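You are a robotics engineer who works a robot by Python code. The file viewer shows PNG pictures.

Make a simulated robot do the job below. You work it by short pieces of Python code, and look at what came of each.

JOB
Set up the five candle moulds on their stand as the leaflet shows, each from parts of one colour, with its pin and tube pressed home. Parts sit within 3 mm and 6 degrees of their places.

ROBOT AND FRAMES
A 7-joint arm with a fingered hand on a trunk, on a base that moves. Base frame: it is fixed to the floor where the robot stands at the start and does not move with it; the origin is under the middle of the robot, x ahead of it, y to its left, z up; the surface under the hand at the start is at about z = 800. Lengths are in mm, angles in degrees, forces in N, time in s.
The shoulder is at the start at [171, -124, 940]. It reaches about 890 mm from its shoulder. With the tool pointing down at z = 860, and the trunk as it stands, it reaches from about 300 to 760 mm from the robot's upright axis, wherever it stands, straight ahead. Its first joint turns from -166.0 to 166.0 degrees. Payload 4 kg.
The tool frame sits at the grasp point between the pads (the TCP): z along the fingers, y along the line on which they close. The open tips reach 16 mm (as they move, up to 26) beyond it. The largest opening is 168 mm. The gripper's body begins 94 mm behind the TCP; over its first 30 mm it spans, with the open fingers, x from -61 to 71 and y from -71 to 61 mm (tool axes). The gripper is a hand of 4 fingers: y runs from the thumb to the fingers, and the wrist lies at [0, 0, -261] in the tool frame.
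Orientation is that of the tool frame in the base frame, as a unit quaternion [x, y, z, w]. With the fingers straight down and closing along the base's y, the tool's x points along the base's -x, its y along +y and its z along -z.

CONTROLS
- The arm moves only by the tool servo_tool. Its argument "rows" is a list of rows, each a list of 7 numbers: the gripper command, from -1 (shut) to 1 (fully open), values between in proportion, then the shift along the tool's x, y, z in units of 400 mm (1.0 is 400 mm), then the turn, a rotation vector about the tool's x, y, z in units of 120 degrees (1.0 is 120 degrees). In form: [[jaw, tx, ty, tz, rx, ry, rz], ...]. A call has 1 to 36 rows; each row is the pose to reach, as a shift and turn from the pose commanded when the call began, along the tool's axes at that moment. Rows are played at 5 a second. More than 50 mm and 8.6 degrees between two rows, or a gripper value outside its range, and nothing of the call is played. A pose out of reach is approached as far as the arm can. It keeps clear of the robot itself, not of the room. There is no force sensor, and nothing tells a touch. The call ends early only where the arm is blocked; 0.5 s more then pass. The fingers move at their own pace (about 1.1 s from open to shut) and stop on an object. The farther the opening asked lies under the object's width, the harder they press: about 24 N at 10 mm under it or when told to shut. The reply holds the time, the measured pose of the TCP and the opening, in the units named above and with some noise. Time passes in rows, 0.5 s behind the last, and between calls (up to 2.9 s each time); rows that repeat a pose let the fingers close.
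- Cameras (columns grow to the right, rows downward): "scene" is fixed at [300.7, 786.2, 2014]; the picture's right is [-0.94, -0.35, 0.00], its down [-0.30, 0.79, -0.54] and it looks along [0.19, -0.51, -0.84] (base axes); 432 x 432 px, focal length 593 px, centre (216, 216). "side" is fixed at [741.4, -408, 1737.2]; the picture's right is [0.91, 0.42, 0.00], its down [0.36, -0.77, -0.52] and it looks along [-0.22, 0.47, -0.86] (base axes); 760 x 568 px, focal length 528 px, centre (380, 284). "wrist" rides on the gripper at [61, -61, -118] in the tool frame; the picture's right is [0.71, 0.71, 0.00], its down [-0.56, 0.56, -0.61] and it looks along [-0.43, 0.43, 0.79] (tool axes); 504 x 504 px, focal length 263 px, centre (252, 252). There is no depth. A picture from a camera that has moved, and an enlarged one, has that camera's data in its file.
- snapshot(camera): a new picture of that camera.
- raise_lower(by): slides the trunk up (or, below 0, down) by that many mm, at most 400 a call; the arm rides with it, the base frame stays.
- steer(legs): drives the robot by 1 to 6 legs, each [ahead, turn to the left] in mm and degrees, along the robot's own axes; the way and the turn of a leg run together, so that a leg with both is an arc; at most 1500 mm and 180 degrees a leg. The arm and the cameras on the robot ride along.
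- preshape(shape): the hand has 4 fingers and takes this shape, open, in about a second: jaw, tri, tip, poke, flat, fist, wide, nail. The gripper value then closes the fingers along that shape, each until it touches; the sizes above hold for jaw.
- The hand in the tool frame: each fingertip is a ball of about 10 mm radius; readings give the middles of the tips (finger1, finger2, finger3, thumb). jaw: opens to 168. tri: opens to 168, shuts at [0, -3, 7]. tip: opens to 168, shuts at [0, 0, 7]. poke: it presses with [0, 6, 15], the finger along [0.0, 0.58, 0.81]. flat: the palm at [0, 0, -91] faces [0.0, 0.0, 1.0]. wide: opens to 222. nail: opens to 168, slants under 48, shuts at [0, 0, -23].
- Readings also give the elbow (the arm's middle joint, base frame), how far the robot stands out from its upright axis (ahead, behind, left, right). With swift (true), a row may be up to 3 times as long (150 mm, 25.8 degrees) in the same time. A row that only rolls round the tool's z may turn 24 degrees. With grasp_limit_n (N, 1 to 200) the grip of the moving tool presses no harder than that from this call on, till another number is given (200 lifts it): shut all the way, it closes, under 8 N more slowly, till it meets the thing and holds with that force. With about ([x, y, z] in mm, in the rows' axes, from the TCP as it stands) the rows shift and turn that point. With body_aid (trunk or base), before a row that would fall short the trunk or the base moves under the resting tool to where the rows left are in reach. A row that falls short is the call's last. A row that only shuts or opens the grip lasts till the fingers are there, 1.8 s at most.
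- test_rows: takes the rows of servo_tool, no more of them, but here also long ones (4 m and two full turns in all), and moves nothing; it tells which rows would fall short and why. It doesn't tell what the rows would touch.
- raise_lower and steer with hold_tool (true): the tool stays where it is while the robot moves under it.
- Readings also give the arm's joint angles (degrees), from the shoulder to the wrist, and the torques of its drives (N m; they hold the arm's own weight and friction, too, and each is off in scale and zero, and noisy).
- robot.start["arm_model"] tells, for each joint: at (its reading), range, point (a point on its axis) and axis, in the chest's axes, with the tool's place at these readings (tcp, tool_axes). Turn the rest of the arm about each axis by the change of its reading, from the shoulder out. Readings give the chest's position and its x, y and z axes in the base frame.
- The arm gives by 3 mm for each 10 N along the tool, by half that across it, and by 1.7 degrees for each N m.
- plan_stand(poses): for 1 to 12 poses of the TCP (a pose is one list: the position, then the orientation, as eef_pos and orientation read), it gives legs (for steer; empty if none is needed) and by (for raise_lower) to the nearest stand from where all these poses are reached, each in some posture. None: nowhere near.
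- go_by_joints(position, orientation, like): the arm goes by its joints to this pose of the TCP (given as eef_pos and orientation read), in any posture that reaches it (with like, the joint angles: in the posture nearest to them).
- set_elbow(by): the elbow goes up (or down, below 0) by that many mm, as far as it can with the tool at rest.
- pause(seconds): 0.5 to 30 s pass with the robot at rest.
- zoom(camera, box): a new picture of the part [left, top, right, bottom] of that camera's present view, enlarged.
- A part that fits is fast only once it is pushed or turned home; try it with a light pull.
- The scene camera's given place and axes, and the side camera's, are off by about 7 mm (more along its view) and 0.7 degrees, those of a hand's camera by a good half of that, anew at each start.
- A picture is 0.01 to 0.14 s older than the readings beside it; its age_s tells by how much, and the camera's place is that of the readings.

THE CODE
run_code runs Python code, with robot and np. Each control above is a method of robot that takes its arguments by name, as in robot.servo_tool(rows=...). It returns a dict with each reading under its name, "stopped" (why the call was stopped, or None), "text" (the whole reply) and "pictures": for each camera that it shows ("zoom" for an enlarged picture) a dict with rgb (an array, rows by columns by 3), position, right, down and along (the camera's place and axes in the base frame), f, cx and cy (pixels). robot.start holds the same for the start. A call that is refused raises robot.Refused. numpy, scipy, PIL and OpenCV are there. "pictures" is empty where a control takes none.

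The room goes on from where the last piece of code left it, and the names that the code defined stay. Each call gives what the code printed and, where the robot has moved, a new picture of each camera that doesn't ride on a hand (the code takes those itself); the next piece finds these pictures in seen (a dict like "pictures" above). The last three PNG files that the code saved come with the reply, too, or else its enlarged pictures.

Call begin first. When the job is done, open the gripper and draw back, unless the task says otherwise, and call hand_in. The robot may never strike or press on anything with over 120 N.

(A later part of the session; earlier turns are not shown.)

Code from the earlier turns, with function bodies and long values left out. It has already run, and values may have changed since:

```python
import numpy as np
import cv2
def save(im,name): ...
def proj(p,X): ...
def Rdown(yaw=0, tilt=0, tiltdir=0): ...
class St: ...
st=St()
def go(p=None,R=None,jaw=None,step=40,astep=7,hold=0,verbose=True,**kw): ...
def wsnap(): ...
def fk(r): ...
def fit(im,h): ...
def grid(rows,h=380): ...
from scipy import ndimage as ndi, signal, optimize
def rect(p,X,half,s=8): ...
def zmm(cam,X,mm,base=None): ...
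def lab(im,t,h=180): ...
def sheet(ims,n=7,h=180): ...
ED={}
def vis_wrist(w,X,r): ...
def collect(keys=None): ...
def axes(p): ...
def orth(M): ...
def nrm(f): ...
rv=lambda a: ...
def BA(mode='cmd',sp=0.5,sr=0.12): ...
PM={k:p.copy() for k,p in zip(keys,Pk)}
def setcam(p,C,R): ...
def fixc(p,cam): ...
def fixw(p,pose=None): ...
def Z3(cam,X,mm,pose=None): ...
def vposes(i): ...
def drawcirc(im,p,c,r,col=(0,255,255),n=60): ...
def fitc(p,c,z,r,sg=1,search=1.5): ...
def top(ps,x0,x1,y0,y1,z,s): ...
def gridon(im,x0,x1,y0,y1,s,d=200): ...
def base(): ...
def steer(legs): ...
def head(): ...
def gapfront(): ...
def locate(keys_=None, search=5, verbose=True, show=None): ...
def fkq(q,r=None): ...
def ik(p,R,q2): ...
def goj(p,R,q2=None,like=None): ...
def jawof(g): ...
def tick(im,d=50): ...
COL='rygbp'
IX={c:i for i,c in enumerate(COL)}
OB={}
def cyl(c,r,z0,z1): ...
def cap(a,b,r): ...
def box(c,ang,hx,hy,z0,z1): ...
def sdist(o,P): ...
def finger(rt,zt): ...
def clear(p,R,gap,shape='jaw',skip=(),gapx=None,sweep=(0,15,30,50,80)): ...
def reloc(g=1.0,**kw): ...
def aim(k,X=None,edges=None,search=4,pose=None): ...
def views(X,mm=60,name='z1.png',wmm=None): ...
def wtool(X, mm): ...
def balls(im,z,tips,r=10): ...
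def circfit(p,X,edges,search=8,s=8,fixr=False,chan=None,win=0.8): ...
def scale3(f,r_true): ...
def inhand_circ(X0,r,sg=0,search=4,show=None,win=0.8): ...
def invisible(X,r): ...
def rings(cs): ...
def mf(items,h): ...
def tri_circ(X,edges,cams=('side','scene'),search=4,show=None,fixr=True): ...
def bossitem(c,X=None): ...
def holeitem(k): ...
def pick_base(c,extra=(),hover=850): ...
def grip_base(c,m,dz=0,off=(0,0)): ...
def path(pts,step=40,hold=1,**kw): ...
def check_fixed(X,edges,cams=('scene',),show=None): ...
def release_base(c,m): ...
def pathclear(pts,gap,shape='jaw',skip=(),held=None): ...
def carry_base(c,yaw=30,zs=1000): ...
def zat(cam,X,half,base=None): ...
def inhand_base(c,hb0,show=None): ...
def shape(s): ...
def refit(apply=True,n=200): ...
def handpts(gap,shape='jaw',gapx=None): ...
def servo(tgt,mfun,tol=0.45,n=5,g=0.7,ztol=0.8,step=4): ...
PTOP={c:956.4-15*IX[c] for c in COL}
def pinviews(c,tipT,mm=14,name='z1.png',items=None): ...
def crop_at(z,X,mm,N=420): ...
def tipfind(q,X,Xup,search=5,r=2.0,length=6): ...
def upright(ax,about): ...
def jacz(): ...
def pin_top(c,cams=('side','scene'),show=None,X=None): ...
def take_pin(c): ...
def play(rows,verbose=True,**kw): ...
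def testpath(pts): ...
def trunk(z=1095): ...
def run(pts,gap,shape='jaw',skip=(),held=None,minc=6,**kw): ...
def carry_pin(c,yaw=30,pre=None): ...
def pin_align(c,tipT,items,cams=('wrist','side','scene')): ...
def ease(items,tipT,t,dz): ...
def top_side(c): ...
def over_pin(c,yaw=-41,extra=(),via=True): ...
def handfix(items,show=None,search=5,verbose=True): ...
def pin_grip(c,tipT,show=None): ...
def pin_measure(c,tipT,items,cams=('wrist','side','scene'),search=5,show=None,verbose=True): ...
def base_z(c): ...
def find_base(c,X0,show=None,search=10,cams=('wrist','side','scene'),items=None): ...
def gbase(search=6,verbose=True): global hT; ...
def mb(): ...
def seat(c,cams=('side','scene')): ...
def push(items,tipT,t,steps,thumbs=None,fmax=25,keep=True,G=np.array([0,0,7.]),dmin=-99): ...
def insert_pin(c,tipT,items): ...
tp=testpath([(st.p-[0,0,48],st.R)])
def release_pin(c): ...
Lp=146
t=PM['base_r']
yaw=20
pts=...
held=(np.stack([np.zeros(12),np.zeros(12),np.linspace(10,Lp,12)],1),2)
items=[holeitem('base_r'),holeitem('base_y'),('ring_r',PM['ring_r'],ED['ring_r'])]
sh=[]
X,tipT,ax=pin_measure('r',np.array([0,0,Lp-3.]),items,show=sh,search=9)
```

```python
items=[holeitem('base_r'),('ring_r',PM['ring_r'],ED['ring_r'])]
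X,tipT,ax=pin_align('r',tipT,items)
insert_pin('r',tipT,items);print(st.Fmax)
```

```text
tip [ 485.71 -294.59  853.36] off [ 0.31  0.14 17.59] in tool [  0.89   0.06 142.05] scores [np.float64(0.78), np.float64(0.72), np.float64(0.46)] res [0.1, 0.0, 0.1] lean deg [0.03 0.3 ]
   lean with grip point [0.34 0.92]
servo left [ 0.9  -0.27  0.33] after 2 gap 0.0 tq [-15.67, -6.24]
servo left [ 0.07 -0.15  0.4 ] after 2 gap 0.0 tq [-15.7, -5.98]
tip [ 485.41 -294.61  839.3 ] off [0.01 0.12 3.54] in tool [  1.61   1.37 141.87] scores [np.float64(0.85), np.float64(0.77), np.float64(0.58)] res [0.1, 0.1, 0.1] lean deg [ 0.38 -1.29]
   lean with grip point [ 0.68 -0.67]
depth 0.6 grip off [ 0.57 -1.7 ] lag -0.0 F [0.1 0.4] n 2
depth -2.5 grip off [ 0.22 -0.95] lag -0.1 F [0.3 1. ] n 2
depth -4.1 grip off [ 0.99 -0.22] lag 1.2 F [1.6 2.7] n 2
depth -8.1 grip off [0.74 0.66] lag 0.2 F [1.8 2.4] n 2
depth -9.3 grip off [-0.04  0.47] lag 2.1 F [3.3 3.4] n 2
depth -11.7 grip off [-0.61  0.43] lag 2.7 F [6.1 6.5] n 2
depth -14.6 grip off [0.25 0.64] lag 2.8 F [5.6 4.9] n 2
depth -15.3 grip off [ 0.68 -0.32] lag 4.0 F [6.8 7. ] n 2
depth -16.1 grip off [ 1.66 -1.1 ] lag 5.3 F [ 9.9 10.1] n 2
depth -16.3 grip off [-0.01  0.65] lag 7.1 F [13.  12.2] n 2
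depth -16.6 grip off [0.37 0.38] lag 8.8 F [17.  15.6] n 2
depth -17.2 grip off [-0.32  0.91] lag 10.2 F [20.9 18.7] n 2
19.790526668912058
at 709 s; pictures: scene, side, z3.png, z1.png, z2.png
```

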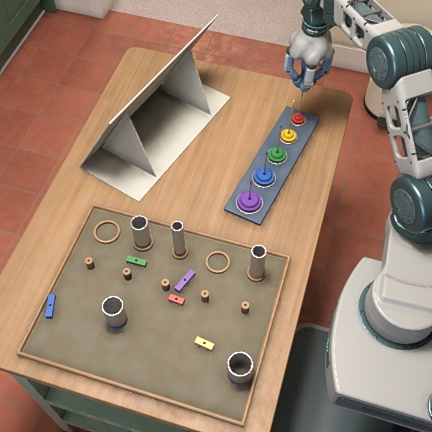

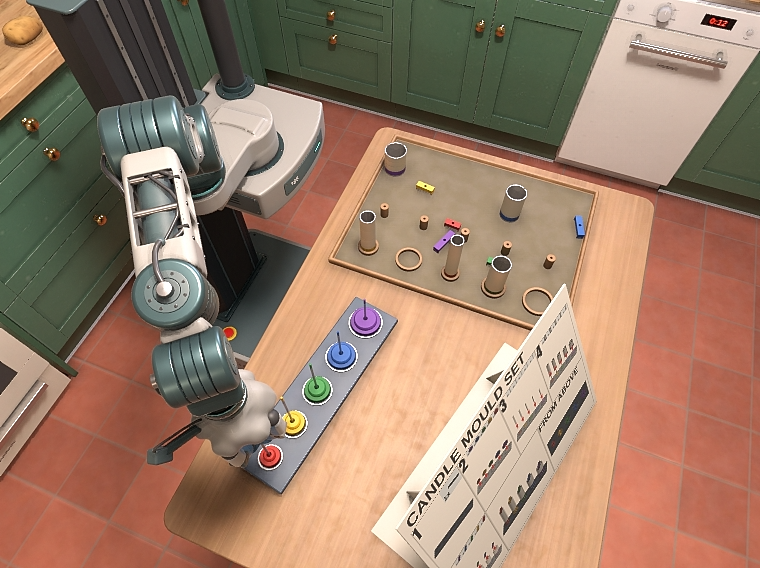

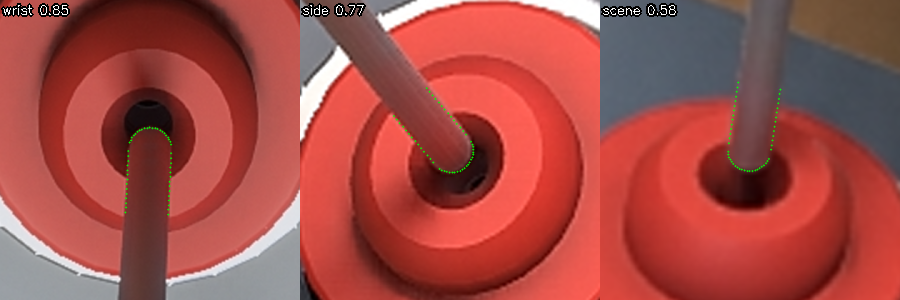

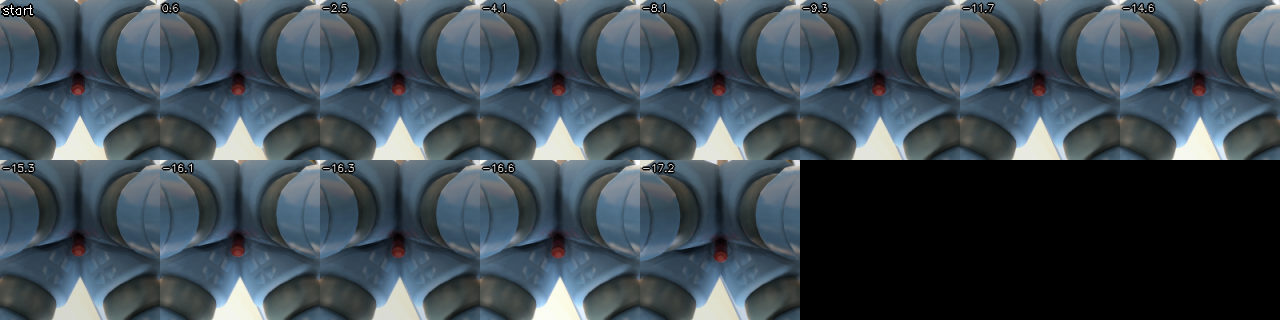

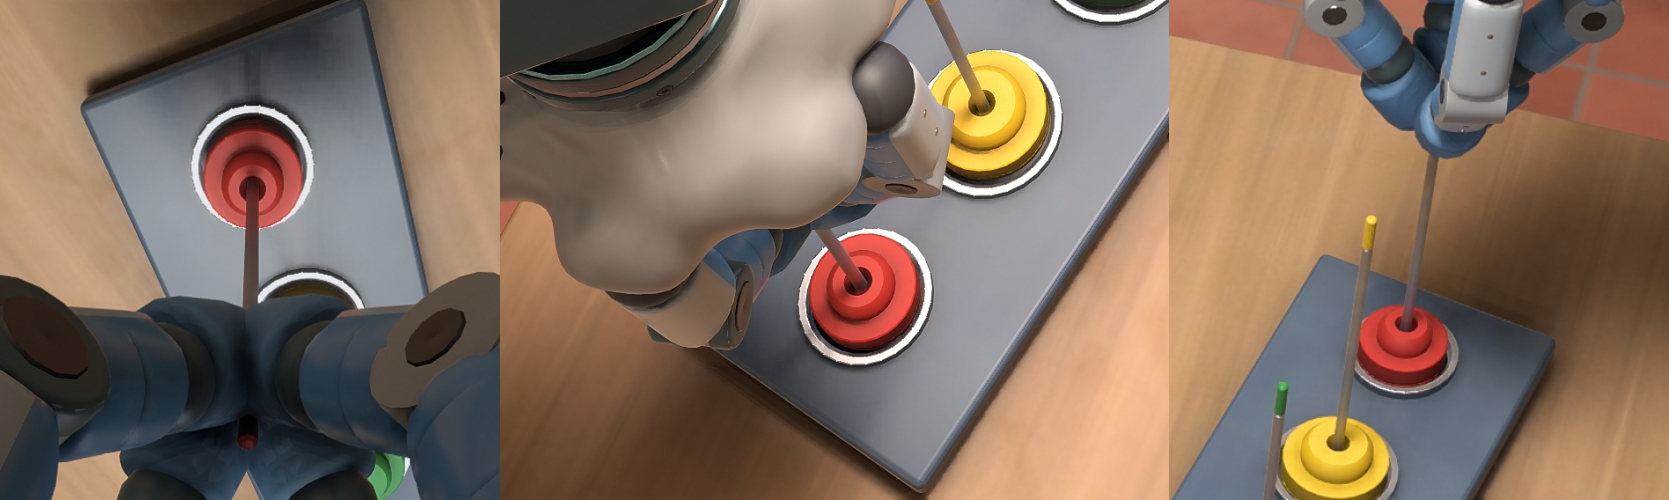

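```python
release_pin('r')
run([([530,0,1030],Rdown(0)),([480,330,1000],Rdown(-30)),([420,405,1000],Rdown(-41))],26)
for c_ in COL: PM['base_'+c_]=seat(c_);top_side(c_)
for c_ in COL:
    k='tube_'+c_;D=25.6+6*IX[c_]
    print(c_,[(y,)+clear(np.r_[PM[k][:2],PM[k][2]-8],Rdown(y),D+12,skip=[k]) for y in (-60,-41,-20,0,20,40)])
    print('  place',[(y,)+clear(np.r_[PM['base_'+c_][:2],PM[k][2]+19.6-8],Rdown(y),D+12,skip=['sp_'+c_]) for y in (-51,-30,10,20,30,39)])
save(Z3('side',[500,-150,880],190)['rgb'],'z2.png')
```

```text
at [ 482.1 -294.4 1029.6] err [-2.85  1.33 -0.4 ] rot [ 0.32 -0.4  -0.04] gap 24.4 q [84.7, -33.1, 35.4, 61.0, -3.0, 83.5, -159.9]
(41.7, 'sp_r', 'th', array([ 488., -276., 1030.])) every row is in reach
at [419.1 404.9 999.9] err [-0.9 -0.1 -0.1] rot [ 0.13 -0.3  -0.11] gap 24.4 q [47.3, -105.9, 7.4, 107.9, 0.6, 64.5, 12.9]
seat r [ 485.35 -294.52  835.89] off [0.1  0.82] [0.0, 0.0] [np.float64(0.84), np.float64(0.64)]
r top by side only [ 485.6  -293.96  969.75] [0.25 0.56] 0.82
seat y [ 491.84 -228.49  835.97] off [-0.59  1.17] [0.0, 0.0] [np.float64(0.86), np.float64(0.76)]
y top by side only [ 491.81 -228.53  953.7 ] [-0.03 -0.04] 0.76
seat g [ 500.09 -157.18  835.96] off [-0.16  0.94] [0.0, 0.0] [np.float64(0.85), np.float64(0.84)]
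g top by side only [ 499.99 -157.28  938.77] [-0.1 -0.1] 0.87
seat b [508.84 -80.32 836.05] off [0.04 0.22] [0.0, 0.0] [np.float64(0.85), np.float64(0.84)]
b top by side only [508.75 -80.38 923.83] [-0.09 -0.07] 0.86
seat p [517.87   3.34 836.15] off [-0.06  0.09] [0.0, 0.0] [np.float64(0.88), np.float64(0.85)]
p top by side only [517.81   3.3  908.32] [-0.06 -0.03] 0.83
r [(-60, 40.1, 'tube_g', 'f2'), (-41, 47.5, 'tube_g', 'f3'), (-20, 39.4, 'tube_g', 'f3'), (0, 35.6, 'tube_g', 'f3'), (20, 37.3, 'tube_g', 'f3'), (40, 43.7, 'tube_g', 'f3')]
  place [(-51, 33.6, 'sp_y', 'f1'), (-30, 17.1, 'sp_y', 'f2'), (10, 11.3, 'sp_y', 'f2'), (20, 18.6, 'sp_y', 'f2'), (30, 26.5, 'sp_y', 'f2'), (39, 33.6, 'sp_y', 'f2')]
y [(-60, 72.0, 'wr', 'f1'), (-41, 72.0, 'wr', 'f1'), (-20, 72.0, 'wr', 'f1'), (0, 70.9, 'hold_r', 'f2'), (20, 72.0, 'wr', 'f1'), (40, 72.0, 'wr', 'f1')]
  place [(-51, 34.0, 'sp_r', 'f3'), (-30, 13.4, 'sp_r', 'th'), (10, 3.7, 'sp_r', 'th'), (20, 14.6, 'sp_r', 'th'), (30, 25.0, 'sp_r', 'th'), (39, 34.0, 'sp_r', 'th')]
g [(-60, 20.2, 'tube_r', 'th'), (-41, 40.5, 'tube_r', 'f1'), (-20, 18.1, 'tube_r', 'f1'), (0, 4.6, 'tube_r', 'f1'), (20, 11.1, 'tube_r', 'f1'), (40, 30.8, 'tube_r', 'f1')]
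  place [(-51, 38.0, 'sp_y', 'th'), (-30, 15.1, 'sp_y', 'th'), (10, 6.9, 'sp_y', 'th'), (20, 18.0, 'sp_y', 'th'), (30, 29.0, 'sp_y', 'th'), (39, 38.0, 'sp_y', 'f1')]
b [(-60, 57.4, 'hold_y', 'f3'), (-41, 64.8, 'hold_y', 'f3'), (-20, 63.4, 'hold_y', 'th'), (0, 56.4, 'hold_y', 'th'), (20, 55.4, 'hold_y', 'th'), (40, 60.8, 'hold_y', 'th')]
  place [(-51, 40.8, 'sp_g', 'th'), (-30, 17.0, 'sp_g', 'th'), (10, 9.5, 'sp_g', 'th'), (20, 20.8, 'sp_g', 'th'), (30, 32.3, 'sp_g', 'th'), (39, 40.8, 'sp_g', 'f1')]
p [(-60, 26.5, 'rim', 'th'), (-41, 26.8, 'rim', 'f1'), (-20, 26.6, 'rim', 'f1'), (0, 26.9, 'rim', 'f1'), (20, 26.7, 'rim', 'f1'), (40, 26.5, 'rim', 'f1')]
  place [(-51, 29.5, 'sb_p', 'f1'), (-30, 20.9, 'sp_b', 'th'), (10, 12.5, 'sp_b', 'th'), (20, 23.6, 'sp_b', 'th'), (30, 29.5, 'sb_p', 'f1'), (39, 29.5, 'sb_p', 'f2')]
at 721 s; pictures: scene, side, z2.png
```

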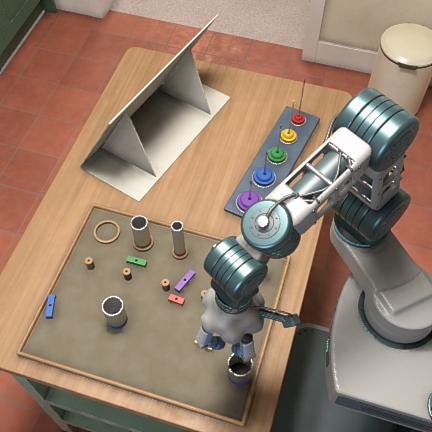

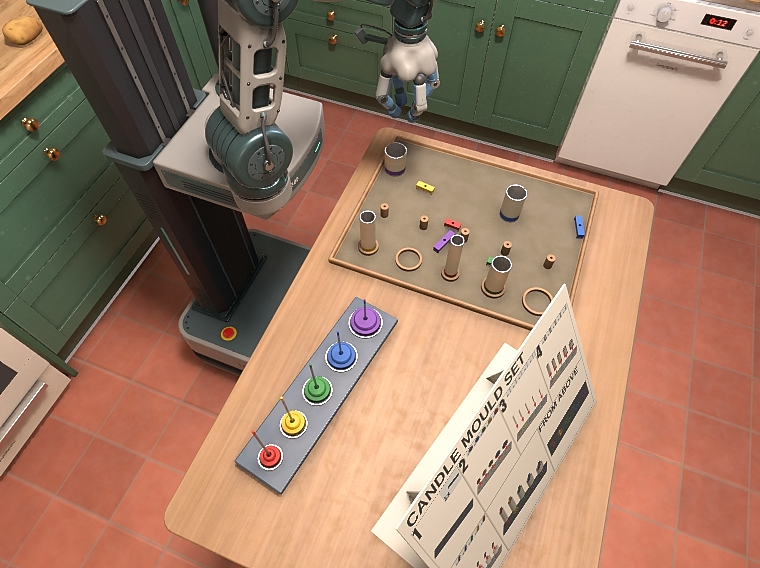

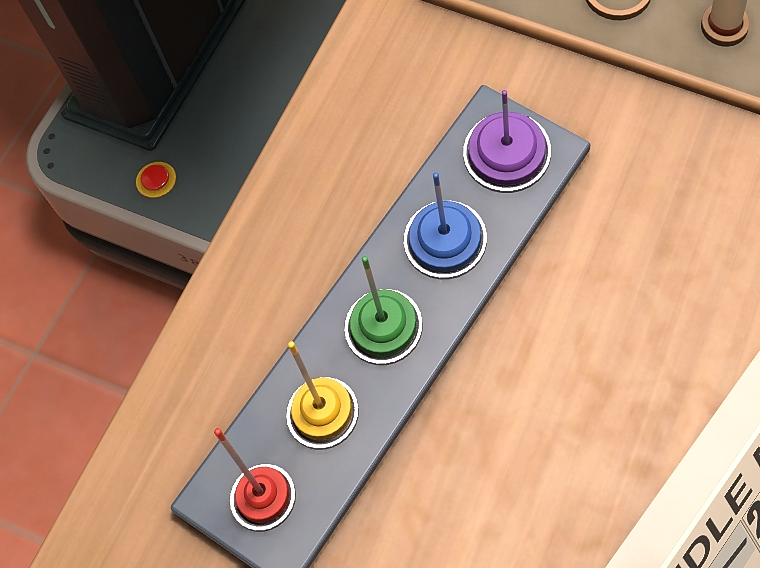

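```python
sh=[]
for i in range(2):
    for c_ in 'ryg': pin_top(c_,show=sh,X=np.r_[PM['base_'+c_][:2],PTOP[c_]+12.3])
save(sheet(sh[:6],6,260),'z1.png')
save(grid([[crop_at(Z3('side',PM['base_r'],30),PM['base_r']-[0,0,8],28,600)['rgb'],crop_at(Z3('scene',PM['base_r'],30),PM['base_r']-[0,0,8],28,600)['rgb']]],600),'z2.png')
```

```text
pin top r [ 485.22 -293.69  968.12] over base [ -0.13   0.83 132.23] rise vs tray 13.7 [0.1, 0.1] [np.float64(0.82), np.float64(0.72)]
pin top y [ 491.79 -228.49  953.79] over base [ -0.05  -0.01 117.82] rise vs tray 14.4 [0.0, 0.0] [np.float64(0.78), np.float64(0.73)]
pin top g [ 500.03 -157.26  938.72] over base [ -0.05  -0.08 102.76] rise vs tray 14.3 [0.0, 0.0] [np.float64(0.86), np.float64(0.7)]
pin top r [ 485.17 -293.67  968.11] over base [ -0.18   0.85 132.22] rise vs tray 13.7 [0.1, 0.1] [np.float64(0.82), np.float64(0.71)]
pin top y [ 491.79 -228.49  953.79] over base [ -0.05  -0.01 117.82] rise vs tray 14.4 [0.0, 0.0] [np.float64(0.78), np.float64(0.73)]
pin top g [ 500.03 -157.26  938.72] over base [ -0.05  -0.08 102.76] rise vs tray 14.3 [0.0, 0.0] [np.float64(0.86), np.float64(0.7)]
at 721 s; pictures: z1.png, z2.png
```

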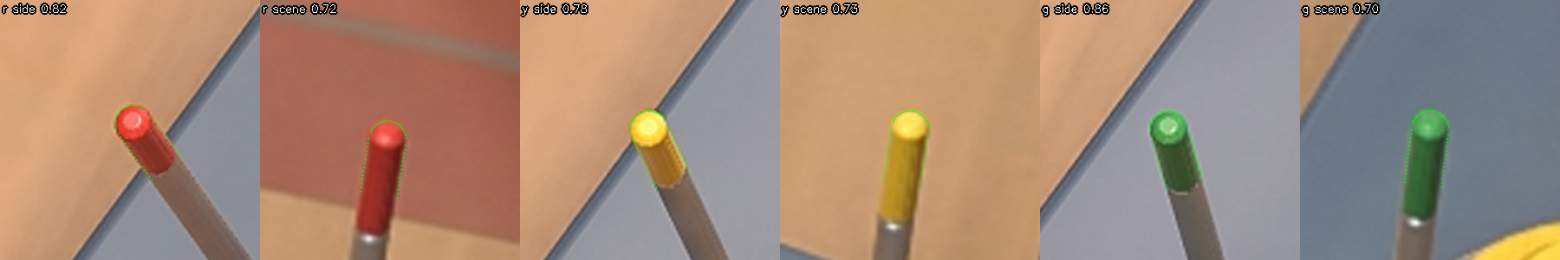

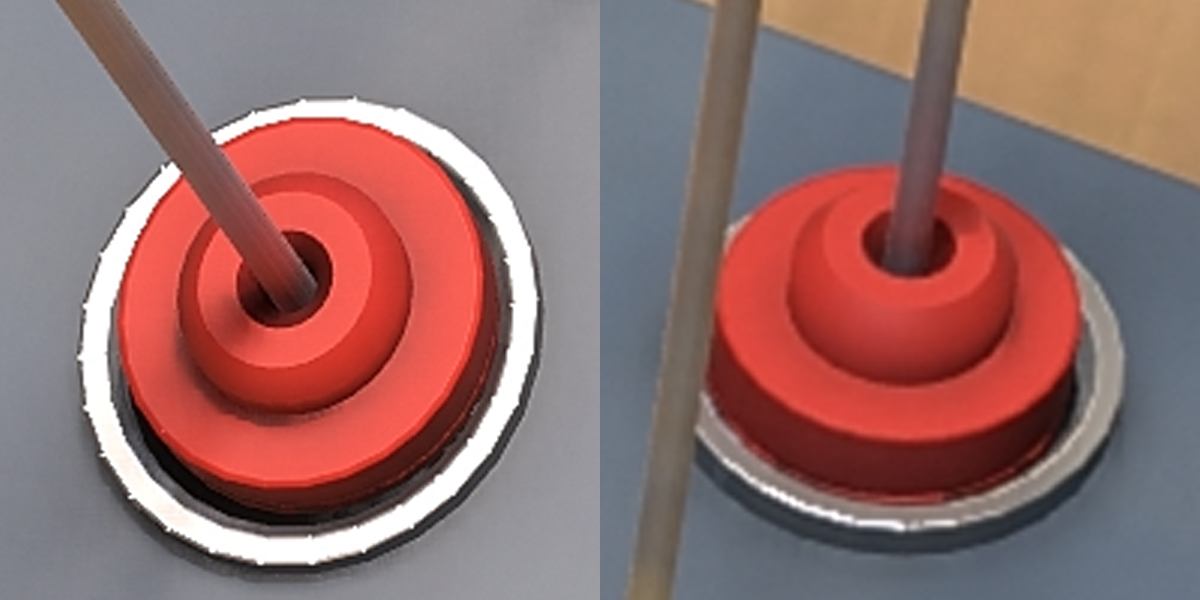

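```python
c='r';t=PM['base_r'];items=[holeitem('base_r'),('ring_r',PM['ring_r'],ED['ring_r'])]
run([([480,330,1010],Rdown(-30)),([540,0,1020],Rdown(0)),(np.r_[t[:2]+[20,0],1020],Rdown(20)),(np.r_[t[:2],995],Rdown(20),15)],26,skip=['sp_r'])
m=mf(items,np.zeros(3))
servo(np.r_[t[:2],990],m,tol=1.2,n=2,ztol=3)
servo(np.r_[t[:2]+[0,0.5],963],m,step=8,tol=0.6,n=5,g=0.45,ztol=1.2)
def rstate(c):
    X,e,cv=tri_circ(PM['base_'+c],[(4.4,1)],search=4);print('  base',X-PM['base_'+c],e,cv)
    return X
rstate('r')
go(jaw=jawof(10),hold=2,grasp_limit_n=12,verbose=False);go(jaw=-1,hold=5,verbose=False);print(st.last['fingertips'])
rstate('r');p0=m();ims=[wtool([0,0,-4],14)['rgb']]
for i in range(2):
    go(st.p+[0,0,1.2],hold=1,verbose=False);print('hand',m()-p0);X=rstate('r');ims.append(wtool([0,0,-4],14)['rgb'])
    if X[2]-t[2]>0.7: break
save(grid([ims],300),'z1.png');views(t+[0,0,40],70,'z2.png')
```

```text
(44.4, 'sp_y', 'f2', array([ 485., -295.,  995.])) every row is in reach
at [ 486.  -292.   994.9] err [ 0.65  2.52 -0.1 ] rot [ 0.15 -0.21 -0.3 ] gap 24.4 q [87.4, -37.3, 37.0, 65.8, -0.6, 77.1, -155.6]
servo left [ 0.87 -0.27 -0.61] after 1 gap 24.4 tq [-15.49, -6.13]
servo left [ 0.4  -0.37  0.51] after 4 gap 24.4 tq [-15.73, -6.0]
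  base [ 0.01  0.01 -0.  ] [0.0, 0.0] [np.float64(0.85), np.float64(0.79)]
[[9.6, -0.6, 7.2], [-0.1, 9.4, 7.0], [-8.2, -0.2, 7.7], [0.0, -8.5, 6.5]]
  base [-0.08 -0.22  1.11] [0.0, 0.0] [np.float64(0.84), np.float64(0.79)]
hand [-0.02  0.72  1.75]
  base [-0.43  0.75  2.88] [0.1, 0.1] [np.float64(0.84), np.float64(0.82)]
at 735 s; pictures: scene, side, z1.png, z2.png
```

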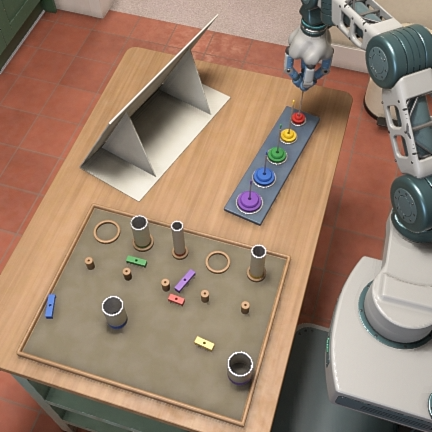

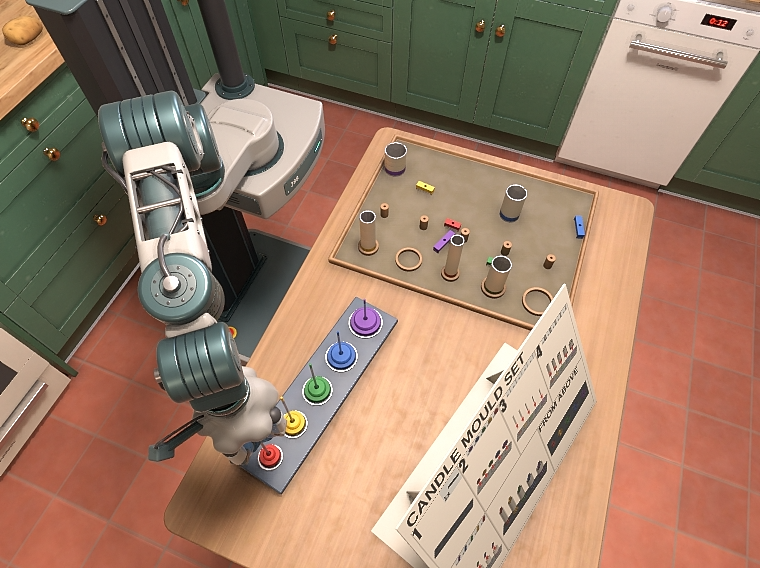

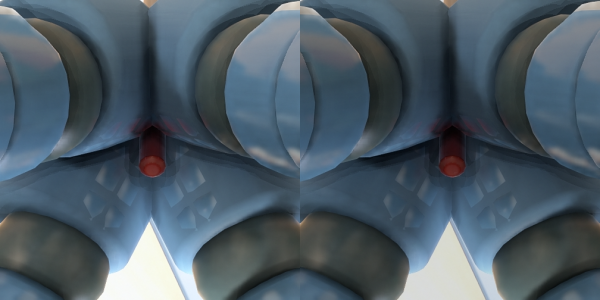

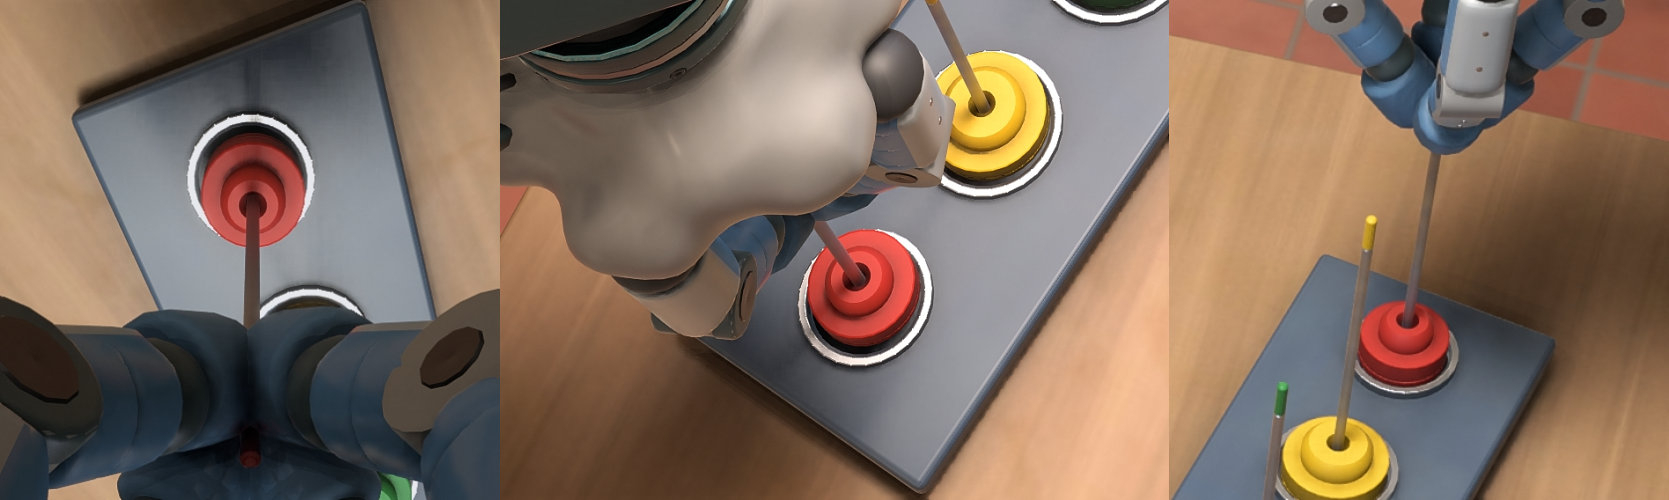

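```python
go(st.p+[0.2,-0.6,-2],hold=1,verbose=False);rstate('r')
go(st.p+[0,0,-2],hold=1,verbose=False);rstate('r')
go(jaw=-1,hold=2,grasp_limit_n=35,verbose=False)
it2=[('ring_r',PM['ring_r'],ED['ring_r'])];p,R=handfix(it2)
tipT=R.T@(np.r_[t[:2],t[2]-15]-p);GP=pin_grip('r',tipT);th=[]
p,R=push(it2,tipT,np.r_[PM['ring_r'][:2]+[0,0.4],t[2]],[2]*8,th,fmax=22,G=GP,dmin=-20);rstate('r')
release_pin('r')
run([([530,0,1030],Rdown(0)),([480,330,1000],Rdown(-30)),([420,405,1000],Rdown(-41))],26)
PM['base_r']=seat('r')
for c_ in COL: pin_top(c_,X=np.r_[PM['base_'+c_][:2],PTOP[c_]+12.3])
save(sheet(th,8,160),'z1.png')
```

```text
base [-0.34 -0.52  0.53] [0.0, 0.0] [np.float64(0.84), np.float64(0.72)]
  base [ 0.06 -0.69 -0.03] [0.0, 0.0] [np.float64(0.85), np.float64(0.82)]
handfix ['ring_r'] true-cmd [ 0.42  0.79 -0.73] true-meas [ 0.72 -0.26 -0.13 -0.01 -0.02  0.  ] res [-0.1 -0.   0.1]
top in tool [ 0.01  0.42 -7.81] 0.76 grip [0.08 0.34 6.  ] by fingers [-0.45  0.65  6.  ]
depth -14.7 grip off [-0.77  0.99] lag 2.3 F [2.3 2.3] n 1
depth -15.3 grip off [0.27 0.59] lag 3.7 F [6.  6.4] n 1
depth -15.7 grip off [0.14 0.47] lag 5.3 F [9.8 9.9] n 1
depth -15.8 grip off [0.09 1.67] lag 7.2 F [13.4 13.6] n 1
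depth -16.3 grip off [ 0.73 -0.25] lag 8.7 F [15.8 16. ] n 1
depth -16.4 grip off [-0.26 -0.38] lag 10.6 F [18.8 18.9] n 1
depth -16.7 grip off [-0.07 -0.28] lag 12.3 F [23.1 23.4] n 1
  base [ 0.07 -0.72 -0.07] [0.0, 0.0] [np.float64(0.84), np.float64(0.79)]
at [ 483.3 -294.6 1029. ] err [-1.81  1.54 -1.  ] rot [ 0.05 -0.22 -0.04] gap 26.2 q [85.7, -34.8, 35.9, 60.6, -1.5, 83.5, -160.6]
(41.7, 'sp_r', 'th', array([ 488., -276., 1030.])) every row is in reach
at [ 421.2  406.1 1000. ] err [1.2 1.1 0. ] rot [-0.23 -0.28  0.14] gap 26.2 q [19.5, -78.7, -9.4, 124.6, 0.7, 64.8, 13.2]
seat r [ 485.45 -295.25  835.94] off [0.19 0.09] [0.0, 0.0] [np.float64(0.85), np.float64(0.74)]
pin top r [ 484.93 -295.25  968.01] over base [ -0.52   0.   132.07] rise vs tray 13.6 [0.1, 0.1] [np.float64(0.82), np.float64(0.7)]
pin top y [ 491.8  -228.52  953.76] over base [ -0.04  -0.03 117.79] rise vs tray 14.4 [0.0, 0.0] [np.float64(0.78), np.float64(0.74)]
pin top g [ 500.02 -157.24  938.68] over base [ -0.06  -0.06 102.72] rise vs tray 14.3 [0.0, 0.0] [np.float64(0.87), np.float64(0.71)]
pin top b [508.86 -80.35 923.68] over base [ 0.01 -0.03 87.64] rise vs tray 14.3 [0.1, 0.1] [np.float64(0.85), np.float64(0.66)]
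pin top p [517.9    3.21 908.61] over base [ 0.03 -0.13 72.46] rise vs tray 14.2 [0.0, 0.0] [np.float64(0.84), np.float64(0.69)]
at 758 s; pictures: scene, side, z1.png
```

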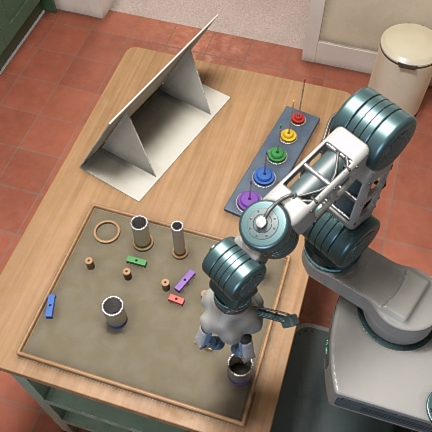

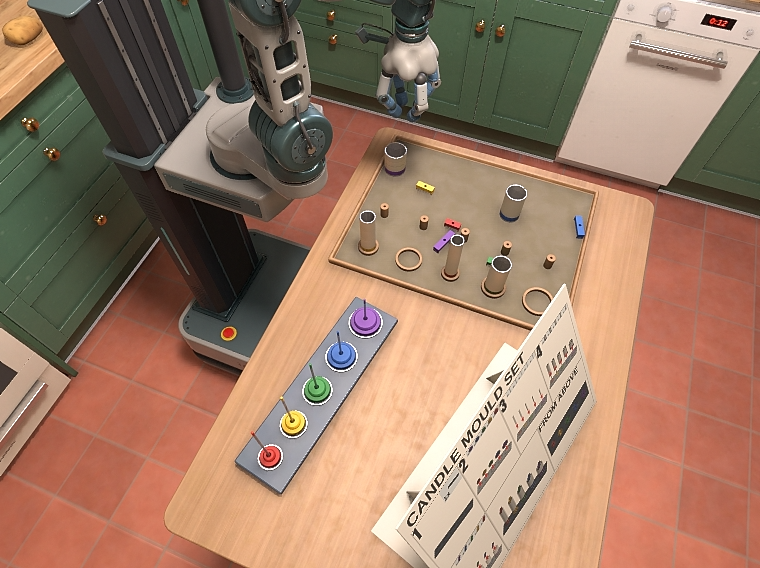

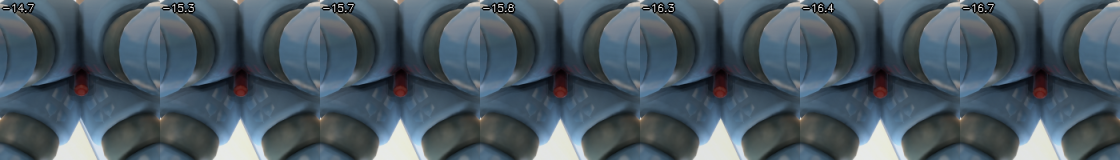

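```python
def pin_line(c,hs=(20,45,70,95,120)):
    # centre line of the pin from both fixed cameras at several heights
    out=[]
    for h in hs:
        X=PM['base_'+c]+[0,0,h];A_=[];b_=[]
        for cam in ('side','scene'):
            z=Z3(cam,X,10);o=z['position'];n=np.cross([0,0,1.],X-o);n/=np.linalg.norm(n)
            s_=np.linspace(-5,5,201);P=X+s_[None,:,None]*n+np.linspace(-6,6,25)[:,None,None]*np.array([0,0,1.])
            uv=proj(z,P)-0.5
            pr=np.stack([ndi.map_coordinates(np.log(z['rgb'][...,k].astype(float)+10),[uv[...,1],uv[...,0]],order=1) for k in range(3)],-1)
            g=np.linalg.norm(ndi.gaussian_filter1d(pr,3,axis=1,order=1),axis=2);g=np.median(g,0)
            sc=np.sqrt(g[:121]*g[80:]);i=sc.argmax();A_.append(n[:2]);b_.append(s_[i+40])
        out.append(np.linalg.solve(np.array(A_),np.array(b_)))
    return np.array(out)
for i in range(4):
    st.last=robot.pause(seconds=0.5+0.37*i)
    pin_top('r',X=np.r_[PM['base_r'][:2],968.3]);seat('r')
print(pin_line('r'));print(pin_line('y',(20,45,70,95)))
```

```text
pin top r [ 484.96 -295.31  968.14] over base [ -0.49  -0.05 132.2 ] rise vs tray 13.7 [0.1, 0.1] [np.float64(0.83), np.float64(0.72)]
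seat r [ 485.45 -295.25  835.94] off [0.19 0.09] [0.0, 0.0] [np.float64(0.84), np.float64(0.78)]
pin top r [ 484.99 -295.33  968.11] over base [ -0.46  -0.07 132.17] rise vs tray 13.7 [0.1, 0.1] [np.float64(0.83), np.float64(0.72)]
seat r [ 485.46 -295.25  835.95] off [0.2 0.1] [0.0, 0.0] [np.float64(0.84), np.float64(0.76)]
pin top r [ 484.96 -295.31  968.14] over base [ -0.49  -0.05 132.2 ] rise vs tray 13.7 [0.1, 0.1] [np.float64(0.83), np.float64(0.73)]
seat r [ 485.44 -295.25  835.94] off [0.19 0.09] [0.0, 0.0] [np.float64(0.84), np.float64(0.72)]
pin top r [ 484.96 -295.31  968.14] over base [ -0.49  -0.05 132.2 ] rise vs tray 13.7 [0.1, 0.1] [np.float64(0.83), np.float64(0.72)]
seat r [ 485.45 -295.25  835.94] off [0.19 0.09] [0.0, 0.0] [np.float64(0.84), np.float64(0.72)]
[[-0.08 -0.13]
 [-0.08 -0.13]
 [-0.11 -0.22]
 [-0.28 -0.15]
 [-0.27 -0.21]]
[[-0.1   0.01]
 [ 0.09 -0.18]
 [-0.15 -0.02]
 [ 0.04 -0.21]]
at 762 s; pictures: scene, side, 2178_zoom.png, 2179_zoom.png, 2180_zoom.png
```

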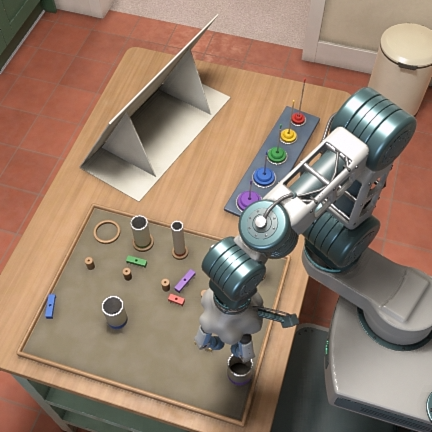

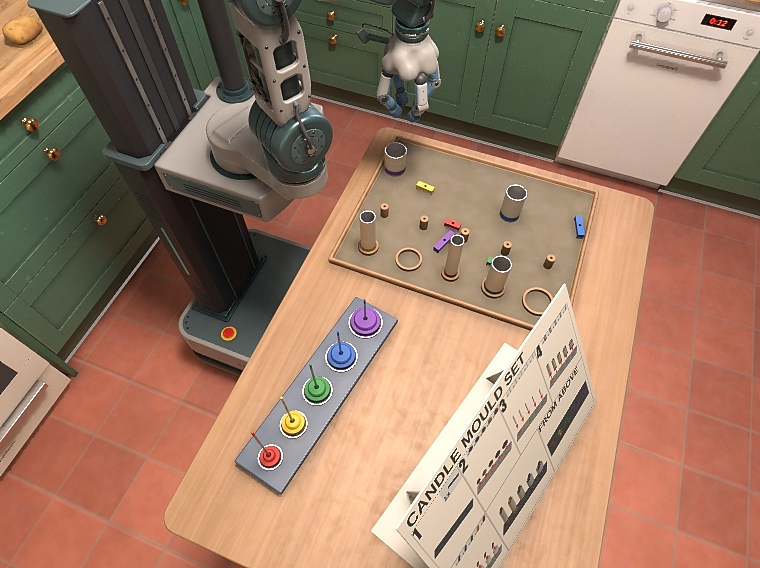

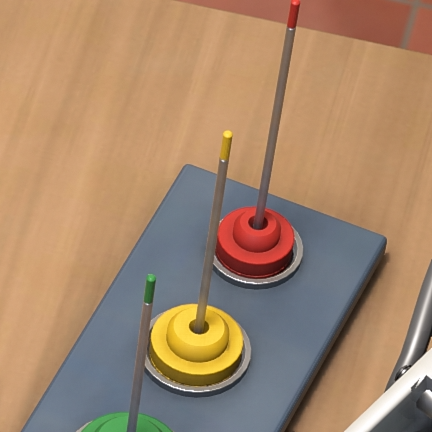

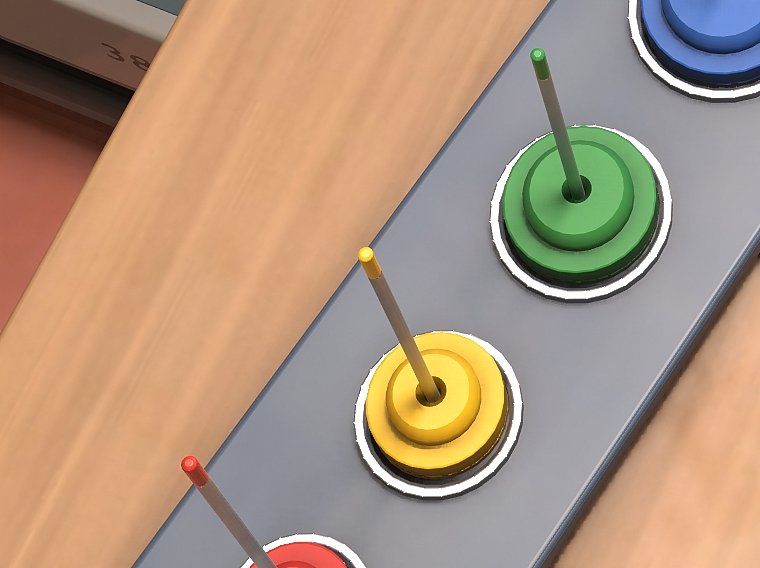

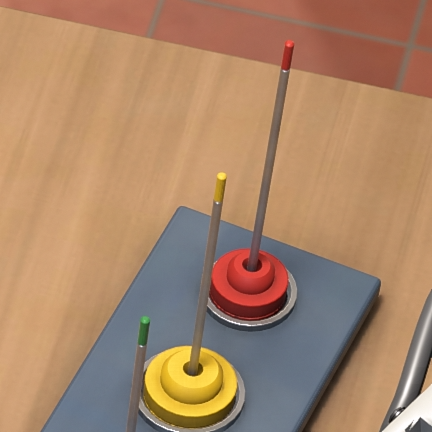

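```python
TR_={c:12.5+3*IX[c] for c in COL};TL_={c:120.-15*IX[c] for c in COL}
def tube_pts(B,ax,c,C,band=(2,12),parts=('top','sil','bot')):
    # model edge points and their tangents for a camera at C
    r=TR_[c];L=TL_[c];ax=ax/np.linalg.norm(ax);P=[];T=[];K=[]
    v=C-B;v=v-ax*(v@ax);dist=np.linalg.norm(v);e1=v/dist;e2=np.cross(ax,e1);a0=np.arccos(min(r/dist,1))
    def circ(h,rr,a,kind):
        for t in a: P.append(B+ax*h+rr*(np.cos(t)*e1+np.sin(t)*e2));T.append(-np.sin(t)*e1+np.cos(t)*e2);K.append(kind)
    if 'bot' in parts:
        a=np.linspace(-a0*0.9,a0*0.9,30);circ(0,r,a,0);circ(band[0],r,a,1);circ(band[1],r,a,2)
    if 'top' in parts:
        a=np.linspace(0,2*np.pi,50,endpoint=False);circ(L,r+0.3,a,3);circ(L,r-1.6,a,4)
    if 'sil' in parts:
        for sg in (1,-1):
            for h in np.linspace(1,L-3,30): P.append(B+ax*h+r*(np.cos(a0)*e1+sg*np.sin(a0)*e2));T.append(ax);K.append(5)
    return np.array(P),np.array(T),np.array(K)
def edge_match(z,P,T,win):
    if 'lg' not in z:
        d=np.median((P-z['position'])@z['along']);z['s']=z['f']/d;g=np.log(z['rgb'].astype(np.float32)+12);sg=max(0.8,0.15*z['s'])
        z['lg']=(ndi.gaussian_filter(g,(sg,sg,0),order=(0,1,0)),ndi.gaussian_filter(g,(sg,sg,0),order=(1,0,0)))
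    uv=proj(z,P);tv=proj(z,P+T*0.5)-uv;tv/=np.linalg.norm(tv,axis=1)[:,None]+1e-9;n=np.stack([-tv[:,1],tv[:,0]],1)
    sc=z['f']/((P-z['position'])@z['along']);ts=np.linspace(-win,win,41)
    Q=uv[:,None]+n[:,None]*ts[None,:,None]*sc[:,None,None]-0.5;a=0;b=0
    for ch in range(3):
        gx=ndi.map_coordinates(z['lg'][0][...,ch],[Q[...,1],Q[...,0]],order=1);gy=ndi.map_coordinates(z['lg'][1][...,ch],[Q[...,1],Q[...,0]],order=1)
        a=a+(gx*n[:,:1]+gy*n[:,1:])**2;b=b+gx**2+gy**2
    m=np.sqrt(a)*sc[:,None];al=a/(b+1e-12);w=m/(m+0.5)*al**4
    return w,ts,uv,n,sc
def fit_edges(zs,model,x0,sig,wins=(3,1.5,0.8,0.6),show=None):
    x=np.array(x0,float);x0=x.copy();sig=np.array(sig,float)
    for win in wins:
        ob=[]
        for z in zs:
            P,T,K=model(x,z);w,ts,uv,n,sc=edge_match(z,P,T,win)
            w2=w*np.exp(-0.5*(ts/win)**2);i=w2.argmax(1);a=np.arange(len(P));ok=(w[a,i]>0.2)&(i>0)&(i<40)
            ob.append((z,ok,uv+n*(ts[i]*sc)[:,None],n,sc,w[a,i]))
        def res(x):
            o=[]
            for z,ok,q,n,sc,w in ob:
                P,_,_=model(x,z);o.append((((proj(z,P)-q)*n).sum(1)/sc*np.sqrt(w))[ok]/(0.2*win+0.05))
            return np.r_[np.concatenate(o),(x-x0)/sig]
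        x=optimize.least_squares(res,x,loss='cauchy').x
    inl=[]
    for z,ok,q,n,sc,w in ob:
        P,_,K=model(x,z);uv=proj(z,P);e=np.abs(((uv-q)*n).sum(1)/sc);good=ok&(e<0.3);inl.append(int(good.sum()))
        if show is not None:
            im=z['rgb'].copy()
            for p_,g_ in zip(uv,good): cv2.circle(im,(int(p_[0]),int(p_[1])),1 if not g_ else 2,(0,255,0) if g_ else (255,0,0),-1)
            show.append(im)
    return x,inl
def axof(x): 
    a=np.array([np.radians(x[3]),np.radians(x[4]),1.]);return a/np.linalg.norm(a)
def tube_fit(c,B0,tilt0=(0,0),cams=('side','scene'),pose=None,show=None,wins=(3,1.5,0.8,0.6),sig=(3,3,3,2,2),parts=('top','sil','bot')):
    mid=np.array(B0)+[0,0,TL_[c]/2];zs=[Z3(cam,mid,TL_[c]*0.42+TR_[c]+6,pose) for cam in cams]
    model=lambda x,z:tube_pts(x[:3],axof(x),c,z['position'],BAND,parts)
    return fit_edges(zs,model,np.r_[B0,tilt0],sig,wins,show)
BAND=(2,12)
for c in 'pb':
    z=Z3('side',PM['tube_'+c]-[0,0,30],50);P,T,K=tube_pts(np.r_[PM['tube_'+c][:2],806.2],np.array([0,0,1.]),c,z['position'],parts=('bot',))
    P=P[K==0][8:22];hs=np.arange(-3,18,0.25);pr=np.array([[ndi.map_coordinates(z['rgb'][...,k].astype(float),(proj(z,P+[0,0,h])-0.5).T[::-1],order=1).mean() for k in range(3)] for h in hs])
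    g=np.linalg.norm(np.gradient(np.log(pr+10),axis=0),axis=1);print(c,[(hs[i],round(g[i],2)) for i in signal.find_peaks(g,0.02)[0]])
sh=[]
for c in 'bg':
    x,inl=tube_fit(c,np.r_[PM['tube_'+c][:2]+[1,-1],807],show=sh);print(c,x,x[:2]-PM['tube_'+c][:2],inl)
save(grid([sh[:2],sh[2:]],500),'z1.png')
```

```text
p [(np.float64(0.0), np.float64(0.39)), (np.float64(0.75), np.float64(0.18)), (np.float64(3.75), np.float64(0.31)), (np.float64(4.75), np.float64(0.07)), (np.float64(14.75), np.float64(0.07)), (np.float64(15.75), np.float64(0.37)), (np.float64(16.5), np.float64(0.06))]
b [(np.float64(0.0), np.float64(0.38)), (np.float64(0.75), np.float64(0.14)), (np.float64(2.75), np.float64(0.06)), (np.float64(3.75), np.float64(0.45)), (np.float64(15.5), np.float64(0.47))]
b [685.78 388.81 806.33  -0.11   0.43] [ 0.16 -0.59] [191, 191]
g [716.81 190.57 806.01  -0.66   1.18] [ 1.09 -1.9 ] [168, 202]
at 762 s; pictures: z1.png
```

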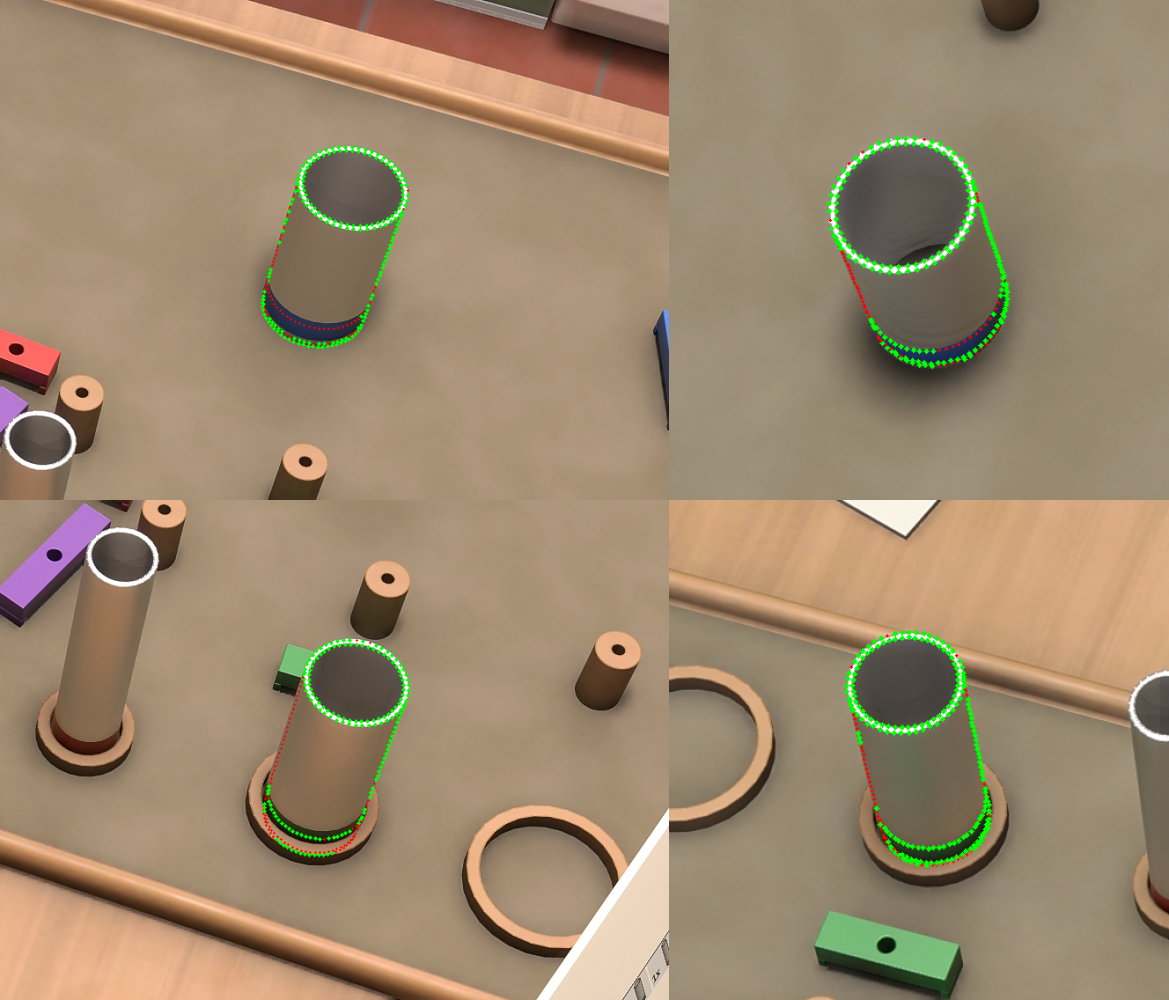

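```python
BAND=(3.75,15.6)
def take_tube(c,yaw=-41,pre=()):
    k='tube_'+c;t=PM[k];R=Rdown(yaw);D=2*TR_[c]
    go(jaw=jawof(D+16),hold=2,verbose=False)
    run(list(pre)+[(np.r_[t[:2],max(t[2]+60,980)],R),(np.r_[t[:2],t[2]+26],R,20)],D+16,skip=[k])
    m=mf([holeitem(k)],np.zeros(3))
    servo(t+[0,0,26],m,tol=1.5,n=2,ztol=3);assert st.nob==1
    servo(t+[0,0,-9],m,step=8,tol=0.7,n=5,g=0.5,ztol=1.2);assert st.nob==1
    a=wtool([0,0,10],50)['rgb']
    go(jaw=jawof(D+2),hold=2,grasp_limit_n=14,verbose=False);go(jaw=jawof(max(D-16,0)),hold=5,verbose=False);print(st.last['fingertips'],st.last['finger_gap'])
    b=wtool([0,0,10],50)['rgb']
    go(st.p+[0,0,20],step=4,hold=1,verbose=False)
    X=np.array([0,0,-9.]);z=wtool(X,TR_[c]+12)
    for it in range(2):
        f=circfit(z,X,ED[k],search=4 if it==0 else 1);X=scale3(f,[e[0] for e in ED[k]])
    print('top in hand',X,'%.2f'%f['cover'])
    save(grid([[a,b,f['im'],Z3('side',t-[0,0,20],80)['rgb']]],400),'z3.png')
    del OB[k];return X
topT=take_tube('p')
```

```text
(60.6, 'rim', 'f1', array([397., 405., 892.])) every row is in reach
at [397.7 407.2 890.5] err [ 0.42  2.02 -1.96] rot [-0.04 -0.11  0.14] gap 65.0 q [17.5, -80.9, 1.2, 138.8, 0.3, 40.1, 17.8]
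servo left [ 0.25 -0.94 -0.63] after 1 gap 65.0 tq [-6.89, -4.84]
servo left [-0.19  0.38  1.07] after 2 gap 65.0 tq [-7.72, -4.38]
[[31.2, 0.0, 6.4], [-0.6, 31.3, 5.7], [-31.3, -0.2, 5.4], [0.0, -31.3, 5.5]] 46.6
top in hand [ -0.55   0.35 -10.37] 0.61
at 773 s; pictures: scene, side, z3.png
```

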